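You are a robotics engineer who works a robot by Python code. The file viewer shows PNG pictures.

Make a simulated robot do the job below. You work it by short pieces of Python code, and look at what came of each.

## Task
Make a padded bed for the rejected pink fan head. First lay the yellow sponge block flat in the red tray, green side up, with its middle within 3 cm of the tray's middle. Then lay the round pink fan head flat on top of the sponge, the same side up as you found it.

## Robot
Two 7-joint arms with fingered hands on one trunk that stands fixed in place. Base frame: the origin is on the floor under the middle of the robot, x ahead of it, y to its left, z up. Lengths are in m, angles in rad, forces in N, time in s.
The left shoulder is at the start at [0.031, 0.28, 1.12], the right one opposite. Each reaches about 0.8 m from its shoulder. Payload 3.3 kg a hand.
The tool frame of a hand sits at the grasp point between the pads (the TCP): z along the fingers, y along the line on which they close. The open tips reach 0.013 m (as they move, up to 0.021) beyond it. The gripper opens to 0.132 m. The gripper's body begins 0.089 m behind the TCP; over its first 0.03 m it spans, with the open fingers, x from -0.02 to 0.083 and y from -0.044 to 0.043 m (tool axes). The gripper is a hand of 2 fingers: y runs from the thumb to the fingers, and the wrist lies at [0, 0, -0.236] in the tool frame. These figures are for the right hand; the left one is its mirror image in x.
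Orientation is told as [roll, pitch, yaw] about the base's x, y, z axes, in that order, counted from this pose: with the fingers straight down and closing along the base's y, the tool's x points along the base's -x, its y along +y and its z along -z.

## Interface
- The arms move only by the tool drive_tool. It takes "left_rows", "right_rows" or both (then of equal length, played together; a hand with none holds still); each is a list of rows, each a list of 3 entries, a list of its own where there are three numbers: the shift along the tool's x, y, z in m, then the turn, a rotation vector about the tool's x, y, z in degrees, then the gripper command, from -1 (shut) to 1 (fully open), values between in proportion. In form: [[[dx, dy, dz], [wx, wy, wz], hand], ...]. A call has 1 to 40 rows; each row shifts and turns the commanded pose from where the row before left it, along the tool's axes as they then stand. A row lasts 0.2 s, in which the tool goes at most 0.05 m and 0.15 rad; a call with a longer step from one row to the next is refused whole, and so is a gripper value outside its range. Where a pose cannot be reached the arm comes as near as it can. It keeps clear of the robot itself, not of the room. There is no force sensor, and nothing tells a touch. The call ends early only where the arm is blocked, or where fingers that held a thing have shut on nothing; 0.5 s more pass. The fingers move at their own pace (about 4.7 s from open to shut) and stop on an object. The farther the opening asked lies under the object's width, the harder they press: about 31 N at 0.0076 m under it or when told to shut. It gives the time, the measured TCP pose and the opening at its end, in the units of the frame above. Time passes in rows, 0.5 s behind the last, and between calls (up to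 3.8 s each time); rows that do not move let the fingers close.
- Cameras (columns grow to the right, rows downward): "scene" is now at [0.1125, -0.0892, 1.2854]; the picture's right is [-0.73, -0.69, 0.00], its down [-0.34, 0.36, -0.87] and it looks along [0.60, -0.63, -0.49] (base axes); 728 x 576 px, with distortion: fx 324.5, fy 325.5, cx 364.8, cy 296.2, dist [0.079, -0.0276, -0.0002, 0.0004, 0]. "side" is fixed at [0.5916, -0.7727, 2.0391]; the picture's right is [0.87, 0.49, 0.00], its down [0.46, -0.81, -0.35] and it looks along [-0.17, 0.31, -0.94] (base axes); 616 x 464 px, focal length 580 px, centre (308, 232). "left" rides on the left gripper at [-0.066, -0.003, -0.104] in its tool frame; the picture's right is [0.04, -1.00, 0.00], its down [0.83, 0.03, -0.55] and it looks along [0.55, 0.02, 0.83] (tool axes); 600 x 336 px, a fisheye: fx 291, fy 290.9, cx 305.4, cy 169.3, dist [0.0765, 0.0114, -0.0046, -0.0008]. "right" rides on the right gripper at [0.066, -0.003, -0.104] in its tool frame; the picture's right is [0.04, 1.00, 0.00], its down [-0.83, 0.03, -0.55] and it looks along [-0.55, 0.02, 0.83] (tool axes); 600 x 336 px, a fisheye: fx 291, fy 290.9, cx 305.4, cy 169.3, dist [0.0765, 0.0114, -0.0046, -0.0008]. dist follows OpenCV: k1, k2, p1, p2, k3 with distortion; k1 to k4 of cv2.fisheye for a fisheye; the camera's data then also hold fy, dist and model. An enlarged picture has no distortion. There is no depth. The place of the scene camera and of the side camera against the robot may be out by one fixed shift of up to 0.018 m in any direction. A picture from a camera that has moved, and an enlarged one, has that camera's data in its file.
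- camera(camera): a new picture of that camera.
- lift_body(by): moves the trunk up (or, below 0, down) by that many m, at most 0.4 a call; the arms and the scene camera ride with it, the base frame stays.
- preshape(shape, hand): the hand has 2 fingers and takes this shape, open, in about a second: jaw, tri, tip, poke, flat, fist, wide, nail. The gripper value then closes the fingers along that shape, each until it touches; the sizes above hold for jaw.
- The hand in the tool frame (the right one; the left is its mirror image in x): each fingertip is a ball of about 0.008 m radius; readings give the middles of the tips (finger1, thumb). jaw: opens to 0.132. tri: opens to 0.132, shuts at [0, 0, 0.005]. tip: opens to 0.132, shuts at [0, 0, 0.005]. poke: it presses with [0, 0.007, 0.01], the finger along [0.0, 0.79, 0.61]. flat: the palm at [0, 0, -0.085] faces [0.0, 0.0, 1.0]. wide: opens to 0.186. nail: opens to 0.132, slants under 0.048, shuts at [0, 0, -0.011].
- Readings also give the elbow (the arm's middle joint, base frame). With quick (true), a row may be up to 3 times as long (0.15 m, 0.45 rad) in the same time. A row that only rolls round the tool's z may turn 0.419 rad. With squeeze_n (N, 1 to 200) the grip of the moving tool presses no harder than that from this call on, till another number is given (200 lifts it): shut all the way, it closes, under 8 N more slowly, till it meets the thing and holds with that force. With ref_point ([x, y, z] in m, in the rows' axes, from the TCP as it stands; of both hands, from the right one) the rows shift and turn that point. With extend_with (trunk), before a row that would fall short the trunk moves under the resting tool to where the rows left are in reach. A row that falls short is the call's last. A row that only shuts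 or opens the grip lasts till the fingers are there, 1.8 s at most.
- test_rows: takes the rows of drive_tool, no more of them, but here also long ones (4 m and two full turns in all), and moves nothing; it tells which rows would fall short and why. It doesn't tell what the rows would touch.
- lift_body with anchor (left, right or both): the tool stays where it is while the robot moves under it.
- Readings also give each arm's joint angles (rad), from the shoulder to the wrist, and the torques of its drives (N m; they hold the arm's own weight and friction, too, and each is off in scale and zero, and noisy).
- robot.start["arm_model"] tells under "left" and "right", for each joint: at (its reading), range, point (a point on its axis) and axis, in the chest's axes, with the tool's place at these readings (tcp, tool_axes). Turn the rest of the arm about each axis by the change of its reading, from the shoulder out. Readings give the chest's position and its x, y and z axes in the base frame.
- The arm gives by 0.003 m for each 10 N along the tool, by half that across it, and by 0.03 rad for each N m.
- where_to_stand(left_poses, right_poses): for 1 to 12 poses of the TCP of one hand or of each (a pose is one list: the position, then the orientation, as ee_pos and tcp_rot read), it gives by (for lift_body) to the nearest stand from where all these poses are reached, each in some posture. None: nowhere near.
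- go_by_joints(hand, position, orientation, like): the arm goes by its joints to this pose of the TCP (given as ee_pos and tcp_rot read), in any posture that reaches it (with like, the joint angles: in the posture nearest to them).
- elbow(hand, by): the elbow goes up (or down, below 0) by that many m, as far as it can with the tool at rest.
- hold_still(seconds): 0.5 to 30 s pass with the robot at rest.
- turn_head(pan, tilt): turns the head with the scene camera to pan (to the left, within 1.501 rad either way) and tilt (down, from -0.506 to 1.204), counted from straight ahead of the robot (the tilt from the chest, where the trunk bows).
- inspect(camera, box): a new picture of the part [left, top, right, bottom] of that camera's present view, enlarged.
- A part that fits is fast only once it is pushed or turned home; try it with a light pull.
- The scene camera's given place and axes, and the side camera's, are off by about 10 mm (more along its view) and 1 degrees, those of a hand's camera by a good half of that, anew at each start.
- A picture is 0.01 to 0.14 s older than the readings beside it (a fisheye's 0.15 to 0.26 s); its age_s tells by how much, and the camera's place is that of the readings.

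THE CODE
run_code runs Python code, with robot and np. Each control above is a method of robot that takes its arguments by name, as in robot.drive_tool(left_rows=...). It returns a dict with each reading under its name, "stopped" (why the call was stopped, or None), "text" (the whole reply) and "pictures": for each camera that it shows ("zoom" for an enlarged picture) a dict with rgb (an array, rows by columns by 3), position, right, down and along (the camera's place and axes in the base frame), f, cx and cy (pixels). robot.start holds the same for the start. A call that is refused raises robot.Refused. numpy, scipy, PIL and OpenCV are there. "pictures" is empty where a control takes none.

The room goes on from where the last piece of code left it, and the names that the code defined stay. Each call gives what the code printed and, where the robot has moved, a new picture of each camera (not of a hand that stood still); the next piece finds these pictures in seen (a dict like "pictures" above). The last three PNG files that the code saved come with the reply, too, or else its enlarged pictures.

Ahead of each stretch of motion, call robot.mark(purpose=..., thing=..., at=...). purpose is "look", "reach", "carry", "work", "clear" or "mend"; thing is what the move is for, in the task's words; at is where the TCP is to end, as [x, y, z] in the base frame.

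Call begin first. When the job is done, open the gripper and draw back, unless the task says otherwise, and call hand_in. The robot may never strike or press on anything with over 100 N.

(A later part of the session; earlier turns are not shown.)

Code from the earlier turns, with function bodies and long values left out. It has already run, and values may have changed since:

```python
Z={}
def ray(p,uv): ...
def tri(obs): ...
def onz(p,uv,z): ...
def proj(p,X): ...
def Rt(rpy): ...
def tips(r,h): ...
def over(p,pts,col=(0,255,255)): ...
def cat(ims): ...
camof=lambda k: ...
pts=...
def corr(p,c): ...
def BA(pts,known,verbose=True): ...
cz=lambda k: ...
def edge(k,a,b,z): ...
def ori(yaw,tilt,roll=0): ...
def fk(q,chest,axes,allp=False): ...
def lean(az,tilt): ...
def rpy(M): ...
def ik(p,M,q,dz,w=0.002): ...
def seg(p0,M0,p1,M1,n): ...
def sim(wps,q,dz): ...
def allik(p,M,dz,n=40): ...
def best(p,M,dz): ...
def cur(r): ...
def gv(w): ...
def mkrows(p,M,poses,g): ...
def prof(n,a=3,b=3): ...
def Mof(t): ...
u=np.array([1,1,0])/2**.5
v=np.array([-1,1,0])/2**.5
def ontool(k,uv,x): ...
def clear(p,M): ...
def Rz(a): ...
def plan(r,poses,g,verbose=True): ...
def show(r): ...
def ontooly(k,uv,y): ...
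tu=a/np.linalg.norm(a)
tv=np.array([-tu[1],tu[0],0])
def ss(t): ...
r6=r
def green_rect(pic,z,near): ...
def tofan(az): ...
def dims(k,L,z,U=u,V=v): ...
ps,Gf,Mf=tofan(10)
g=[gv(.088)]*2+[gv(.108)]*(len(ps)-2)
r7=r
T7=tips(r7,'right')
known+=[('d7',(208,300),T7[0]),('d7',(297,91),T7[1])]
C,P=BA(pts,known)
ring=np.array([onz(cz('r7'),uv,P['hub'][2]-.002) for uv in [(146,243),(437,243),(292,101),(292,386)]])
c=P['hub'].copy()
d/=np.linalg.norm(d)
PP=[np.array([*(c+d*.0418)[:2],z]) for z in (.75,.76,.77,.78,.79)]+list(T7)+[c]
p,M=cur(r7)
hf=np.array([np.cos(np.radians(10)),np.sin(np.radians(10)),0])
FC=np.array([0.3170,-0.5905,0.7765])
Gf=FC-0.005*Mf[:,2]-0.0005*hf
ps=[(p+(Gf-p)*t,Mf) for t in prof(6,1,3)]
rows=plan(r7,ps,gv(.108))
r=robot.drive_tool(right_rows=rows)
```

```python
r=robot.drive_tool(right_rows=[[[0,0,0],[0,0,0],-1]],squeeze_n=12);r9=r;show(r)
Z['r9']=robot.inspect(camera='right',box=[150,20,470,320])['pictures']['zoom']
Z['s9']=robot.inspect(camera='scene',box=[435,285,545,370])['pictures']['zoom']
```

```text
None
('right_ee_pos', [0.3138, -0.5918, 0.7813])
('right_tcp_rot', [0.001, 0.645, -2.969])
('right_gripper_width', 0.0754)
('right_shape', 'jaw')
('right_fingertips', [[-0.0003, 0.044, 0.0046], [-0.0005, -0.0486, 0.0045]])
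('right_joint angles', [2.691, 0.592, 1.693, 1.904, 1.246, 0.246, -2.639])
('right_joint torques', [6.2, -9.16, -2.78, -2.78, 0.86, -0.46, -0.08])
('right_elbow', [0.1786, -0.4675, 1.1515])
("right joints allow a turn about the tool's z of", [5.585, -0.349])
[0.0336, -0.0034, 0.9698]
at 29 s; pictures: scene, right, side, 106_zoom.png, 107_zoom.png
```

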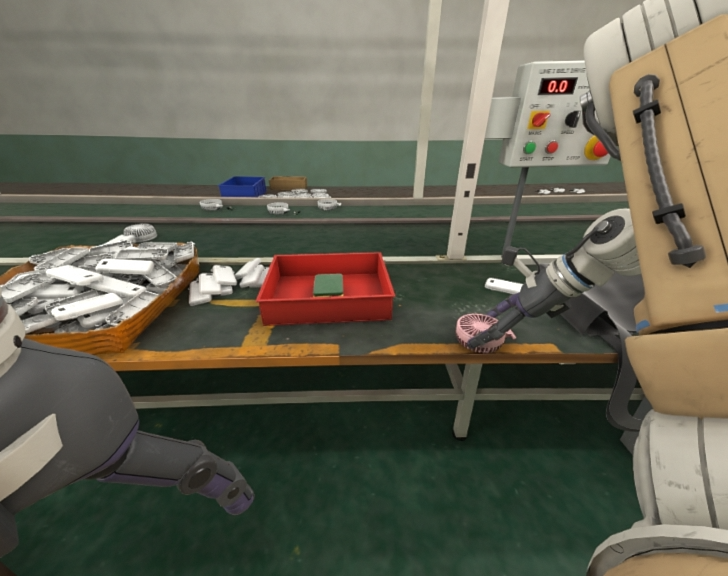

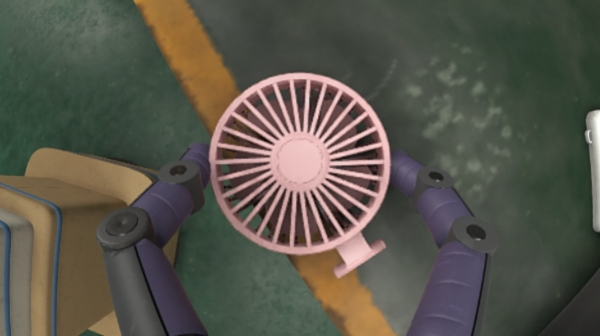

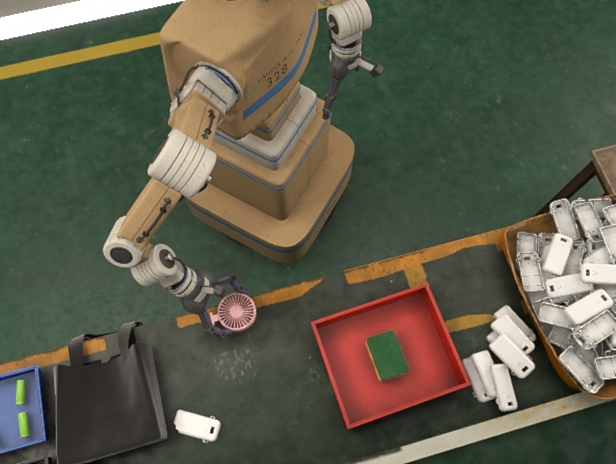

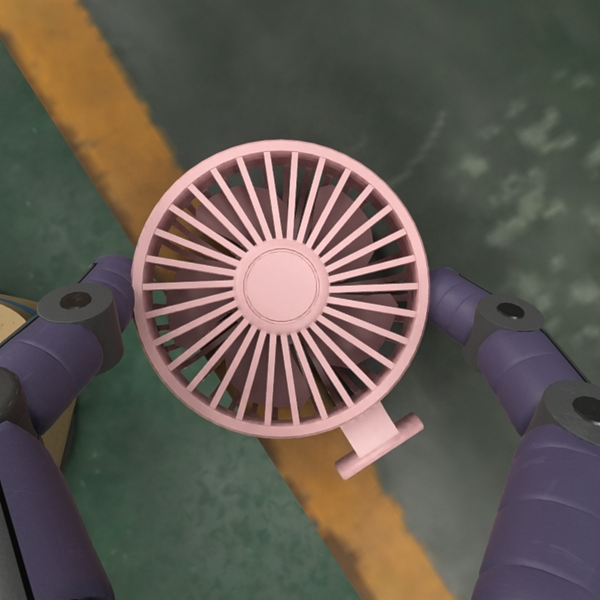

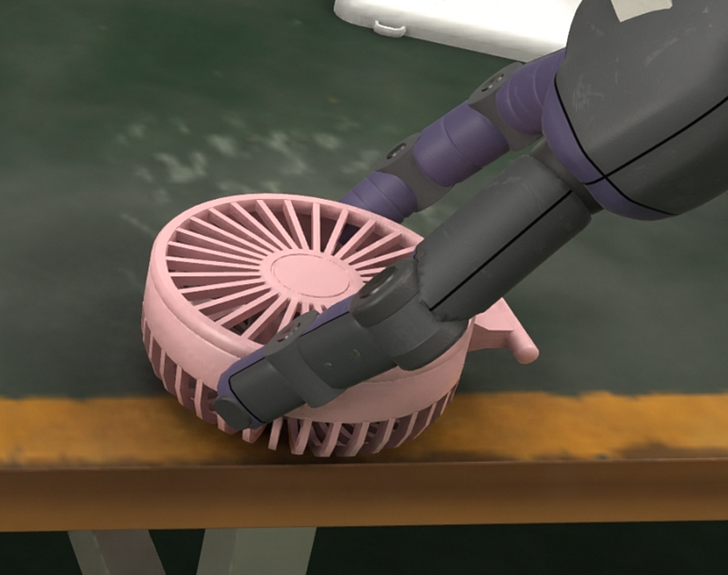

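```python
p,M=cur(r9)
hub9=onz(cz('r9'),(281,286),P['hub'][2]);hub_t=M.T@(hub9-p);print(hub_t)
SC=np.array([0.646,-0.5105,0.785])
Mp=Rz(-30)@M
Pp=SC-Mp@hub_t;Pp[2]=p[2]+0.034
ps=[(p+[0,0,h],M) for h in (.006,.02,.04,.06)]
for t in prof(15,3,4):
    xy=p+(Pp-p)*t
    z=np.interp(t,[0,.022,.065,.13,.6,.8,.95,1],[.841,.857,.867,.871,.871,.862,.846,Pp[2]+.022])
    ps.append((np.array([xy[0],xy[1],z]),Rz(-30*t)@M))
rows=plan(r9,ps,-1)
robot.mark(purpose='carry',thing='round pink fan head',at=Pp.tolist())
r=robot.drive_tool(right_rows=rows);r10=r;show(r);print(ps[-1][0],rpy(Mp))
Z['r10']=robot.inspect(camera='right',box=[150,20,470,320])['pictures']['zoom']
Z['s10']=robot.inspect(camera='scene',box=[280,235,380,315])['pictures']['zoom']
Z['d10']=robot.inspect(camera='side',box=[330,300,450,400])['pictures']['zoom']
```

```text
[ 0.00587669 -0.00272823 -0.00307758]
offset [ 0.0001  0.0023 -0.0014]
None
('right_ee_pos', [0.6426, -0.5133, 0.8372])
('right_tcp_rot', [-0.003, 0.639, 2.79])
('right_gripper_width', 0.0753)
('right_shape', 'jaw')
('right_fingertips', [[-0.0003, 0.044, 0.0046], [-0.0005, -0.0486, 0.0045]])
('right_joint angles', [2.251, 0.051, 2.204, 1.087, 0.766, 0.269, -0.991])
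('right_joint torques', [16.93, -2.83, -4.03, -4.49, -0.55, -0.58, -0.02])
('right_elbow', [0.3098, -0.3153, 1.1016])
("right joints allow a turn about the tool's z of", [4.189, -6.109])
[0.0347, -0.0022, 0.97]
[ 0.64238701 -0.51208569  0.8373    ] [0.001000000000000112, 0.645, 2.7905865315812877]
at 33 s; pictures: scene, right, side, 111_zoom.png, 112_zoom.png, 113_zoom.png
```

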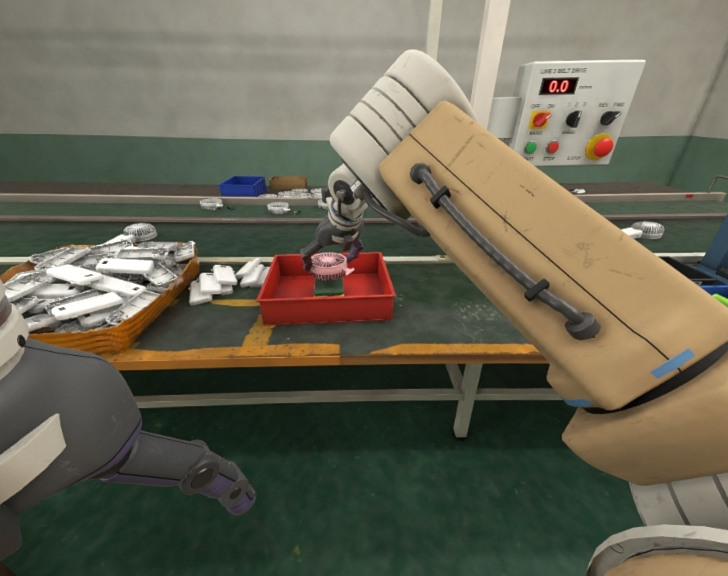

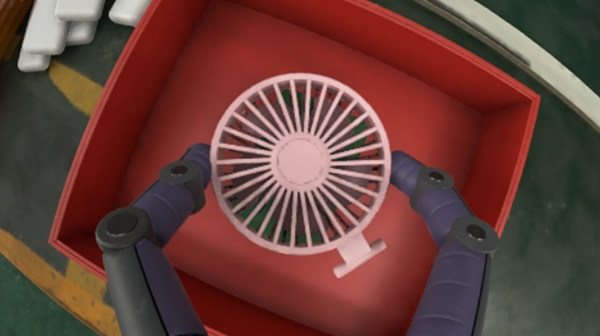

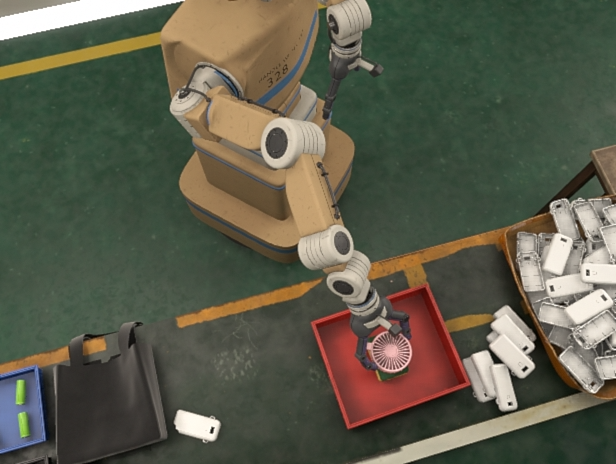

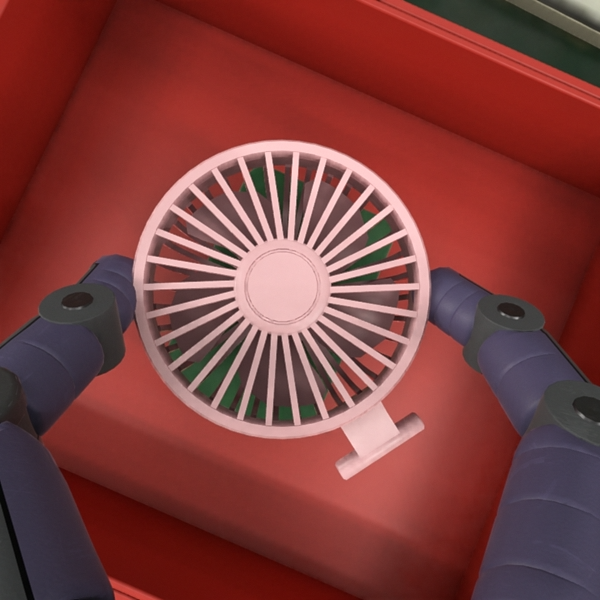

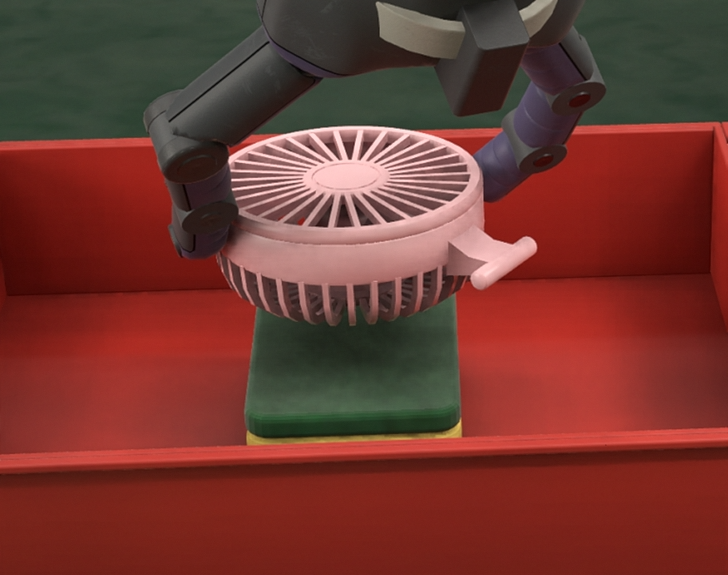

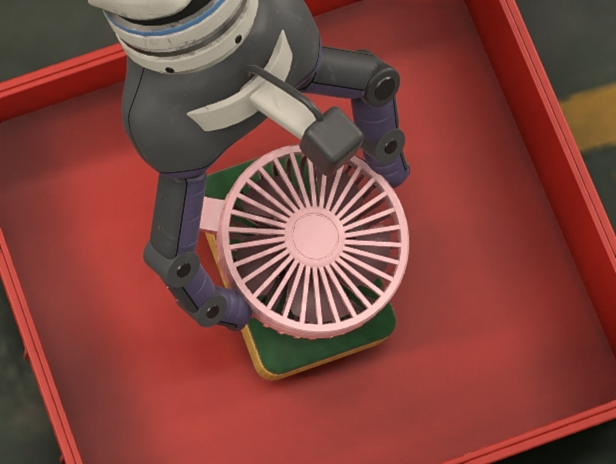

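```python
hub=tri([(cz('s10'),(346,176)),(cz('d10'),(315,236))]);print('hub',hub, cur(r10)[0]+cur(r10)[1]@hub_t)
for z in (.782,.785,.788):
    gs=green_rect(cz('s7'),z,SC);gd=green_rect(cz('d6'),z,SC)
    es=dims('s7',[((313,270),(305,345)),((446,268),(449,340)),((325,260),(435,257)),((320,351),(435,348))],z,-tv,tu)
    c=np.array([*gd[0],0])/1000
    print(z,'scene',es,'side',np.round([c@tu,-c@tv],4),gd[1])
print('hub',hub[0]@tu,-hub[0]@tv)
for z in (.749,.752,.755): print(z,'bench edge',[round(x@v,4) for x in edge('s_fan',(0,461),(728,451),z)[:2]],[round(x@v,4) for x in edge('d_fan',(0,222),(616,58),z)[:2]],[round(x@v,4) for x in edge('r7',(0,33),(388,600),z)[:2]])
```

```text
hub (array([ 0.6459, -0.5097,  0.8426]), [0.0001, 0.0001]) [ 0.64623727 -0.51173812  0.84318173]
0.782 scene [0.0655 0.0948 0.0542 0.8281] side [0.0545 0.8194] (63.75444412231445, 93.15097045898438)
0.785 scene [0.065  0.094  0.0539 0.8222] side [0.054  0.8197] (63.601226806640625, 92.92709350585938)
0.788 scene [0.0644 0.0932 0.0537 0.8163] side [0.0534 0.82  ] (63.44804000854492, 92.7032699584961)
hub 0.05414619205415933 0.8210049268342026
0.749 bench edge [np.float64(-0.6088), np.float64(-0.6079)] [np.float64(-0.6038), np.float64(-0.6036)] [np.float64(-0.6037), np.float64(-0.61)]
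0.752 bench edge [np.float64(-0.6061), np.float64(-0.6052)] [np.float64(-0.6046), np.float64(-0.6045)] [np.float64(-0.6038), np.float64(-0.61)]
0.755 bench edge [np.float64(-0.6034), np.float64(-0.6025)] [np.float64(-0.6055), np.float64(-0.6053)] [np.float64(-0.6038), np.float64(-0.6099)]
at 33 s; pictures: none, as the robot has not moved
```

```python
p,M=cur(r10);Pp=p+[0,0,-0.024]
rows=mkrows(p,M,[(p+(Pp-p)*t,M) for t in prof(5,1,3)],-1)
robot.mark(purpose='carry',thing='round pink fan head',at=Pp.tolist())
r=robot.drive_tool(right_rows=rows);r11=r;show(r);print(Pp)
Z['r11']=robot.inspect(camera='right',box=[150,20,470,320])['pictures']['zoom']
Z['s11']=robot.inspect(camera='scene',box=[280,235,380,315])['pictures']['zoom']
Z['d11']=robot.inspect(camera='side',box=[330,300,450,400])['pictures']['zoom']
```

```text
None
('right_ee_pos', [0.6429, -0.5124, 0.8155])
('right_tcp_rot', [-0.003, 0.643, 2.793])
('right_gripper_width', 0.0753)
('right_shape', 'jaw')
('right_fingertips', [[-0.0003, 0.044, 0.0046], [-0.0005, -0.0486, 0.0045]])
('right_joint angles', [2.21, 0.042, 2.204, 1.11, 0.749, 0.213, -0.995])
('right_joint torques', [14.5, -2.0, -4.39, -3.34, -0.2, -0.21, -0.06])
('right_elbow', [0.315, -0.3154, 1.0915])
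("right joints allow a turn about the tool's z of", [4.189, -6.109])
[0.0344, -0.0019, 0.9701]
[ 0.6426 -0.5133  0.8132]
at 35 s; pictures: scene, right, side, 116_zoom.png, 117_zoom.png, 118_zoom.png
```

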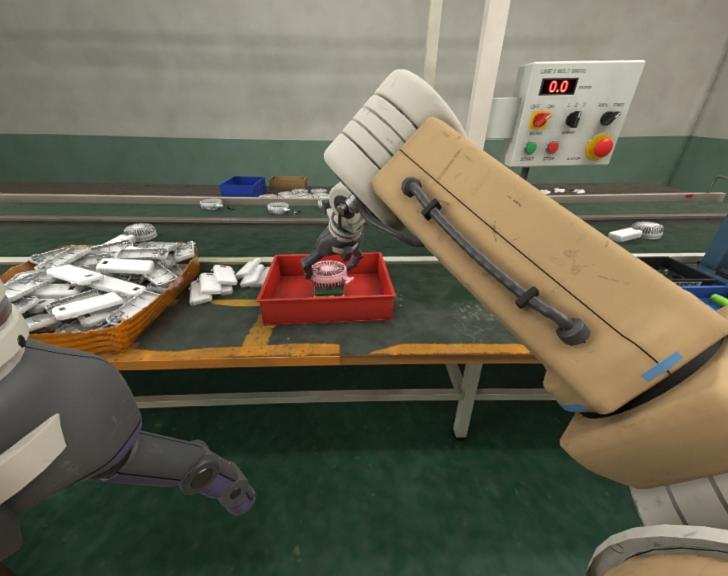

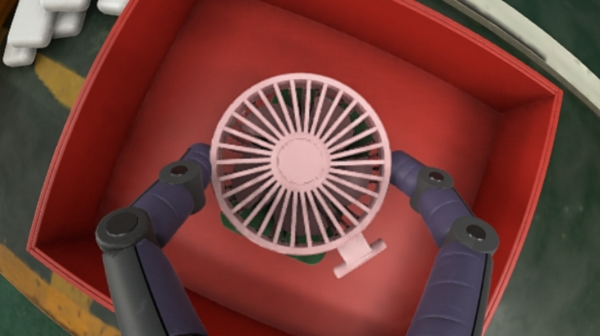

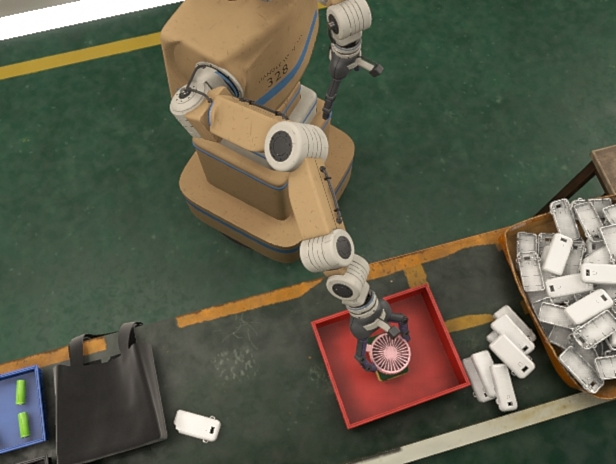

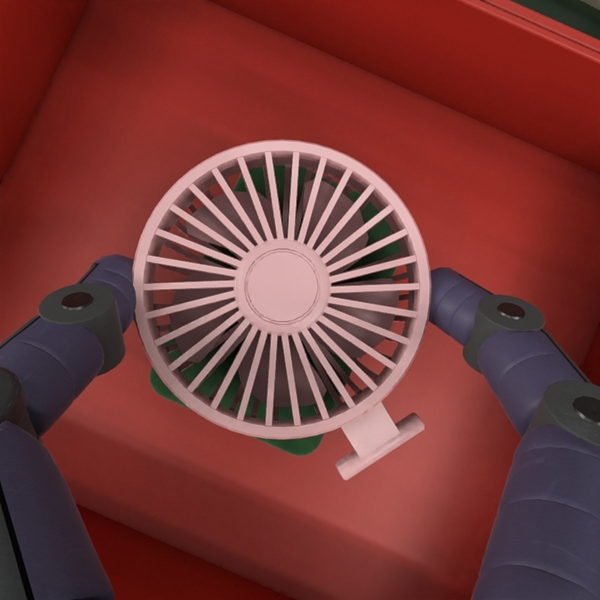

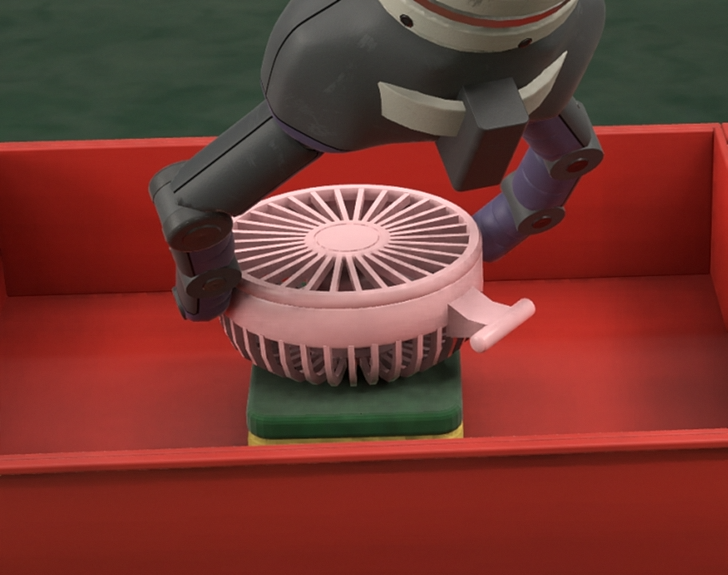

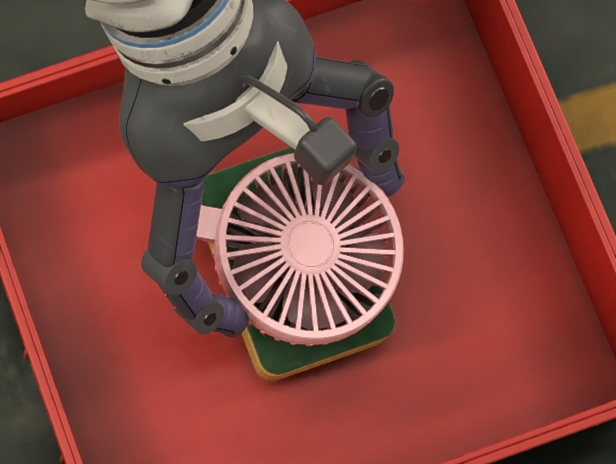

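```python
p,M=cur(r11)
end=p-0.13*M[:,2]+[0,0,0.02]
robot.mark(purpose='clear',thing='round pink fan head',at=end.tolist())
r=robot.drive_tool(right_rows=[[[0,0,0],[0,0,0],gv(.112)]]);show(r)
assert r['right_gripper_width']>0.104
p,M=cur(r)
rows=plan(r,[(p+(end-p)*t,M) for t in prof(8,3,2)],gv(.112))
r=robot.drive_tool(right_rows=rows);r12=r;show(r)
Z['r12']=robot.inspect(camera='right',box=[210,0,410,170])['pictures']['zoom']
Z['s12']=robot.inspect(camera='scene',box=[280,235,380,315])['pictures']['zoom']
Z['d12']=robot.inspect(camera='side',box=[295,270,495,440])['pictures']['zoom']
```

```text
None
('right_ee_pos', [0.6429, -0.512, 0.8131])
('right_tcp_rot', [-0.004, 0.639, 2.793])
('right_gripper_width', 0.1128)
('right_shape', 'jaw')
('right_fingertips', [[0.0, 0.0646, 0.005], [-0.0003, -0.0653, 0.0043]])
('right_joint angles', [2.206, 0.044, 2.206, 1.105, 0.747, 0.215, -0.993])
('right_joint torques', [16.47, -2.99, -4.26, -3.48, -0.49, -0.56, 0.0])
('right_elbow', [0.3126, -0.3171, 1.0876])
("right joints allow a turn about the tool's z of", [4.189, -6.109])
[0.0346, -0.0021, 0.97]
offset [-0.0006  0.0007  0.0008]
None
('right_ee_pos', [0.5702, -0.4862, 0.9388])
('right_tcp_rot', [-0.004, 0.641, 2.793])
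('right_gripper_width', 0.1128)
('right_shape', 'jaw')
('right_fingertips', [[0.0, 0.0646, 0.005], [0.0006, -0.0646, 0.0054]])
('right_joint angles', [2.55, -0.129, 2.065, 1.428, 0.93, 0.326, -1.086])
('right_joint torques', [13.17, -2.68, -4.54, -4.66, -0.31, -0.49, 0.04])
('right_elbow', [0.2549, -0.2674, 1.1771])
("right joints allow a turn about the tool's z of", [4.363, -2.094])
[0.0326, -0.0022, 0.9707]
at 38 s; pictures: scene, right, side, 123_zoom.png, 124_zoom.png, 125_zoom.png
```

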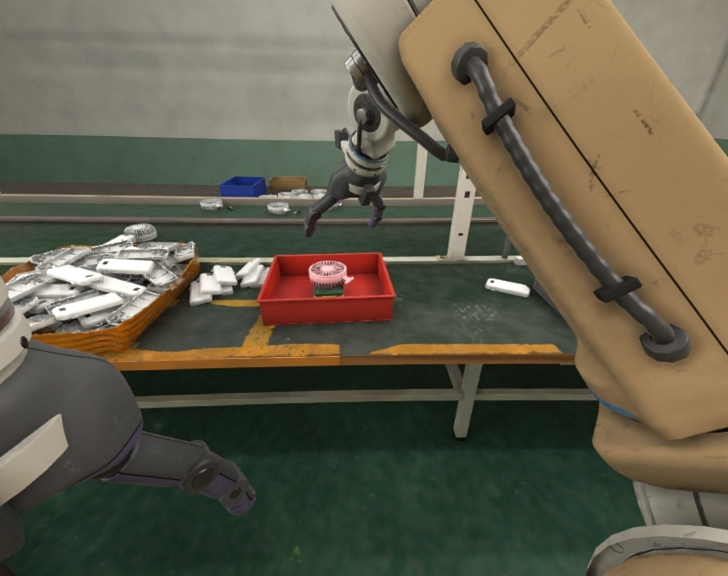

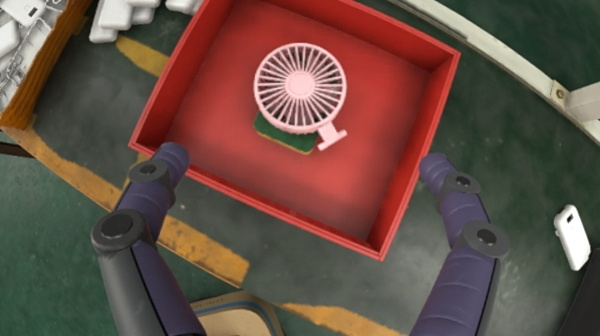

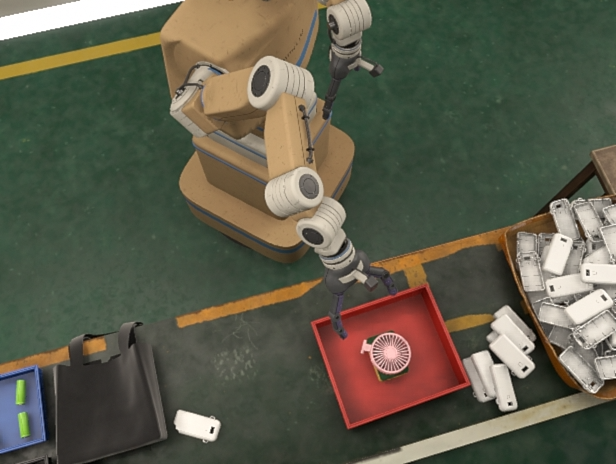

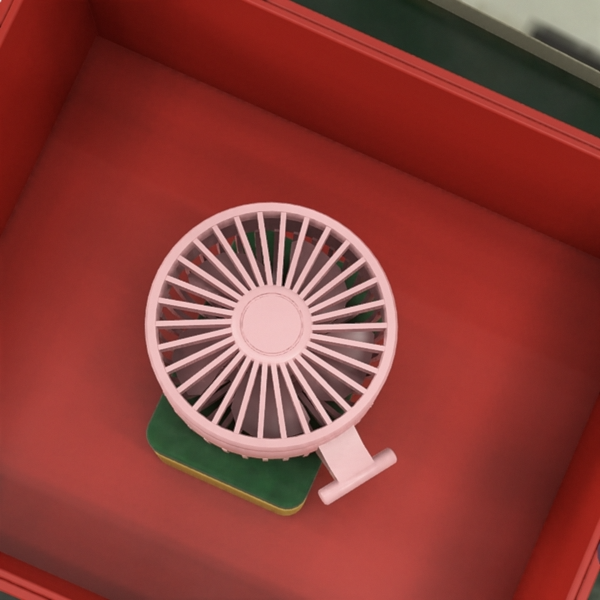

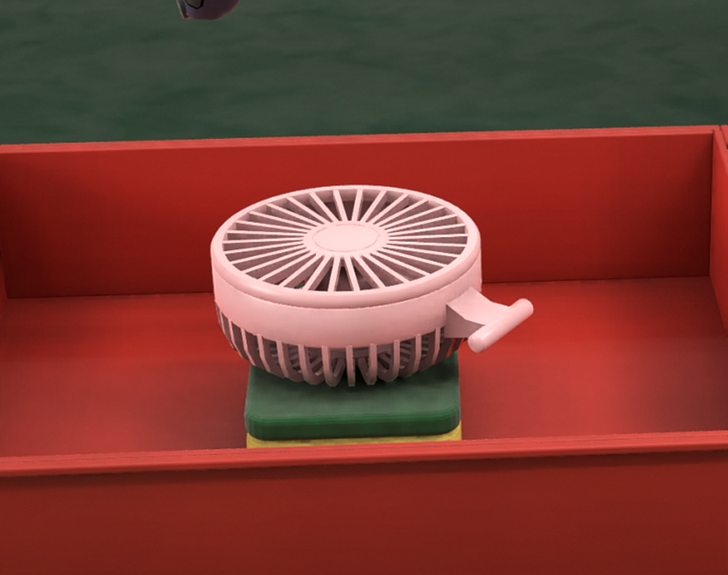

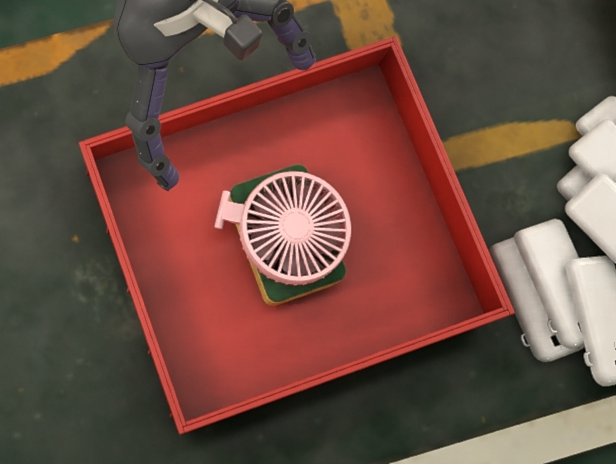

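Request:
hand_in()

```text
Handed in.
```

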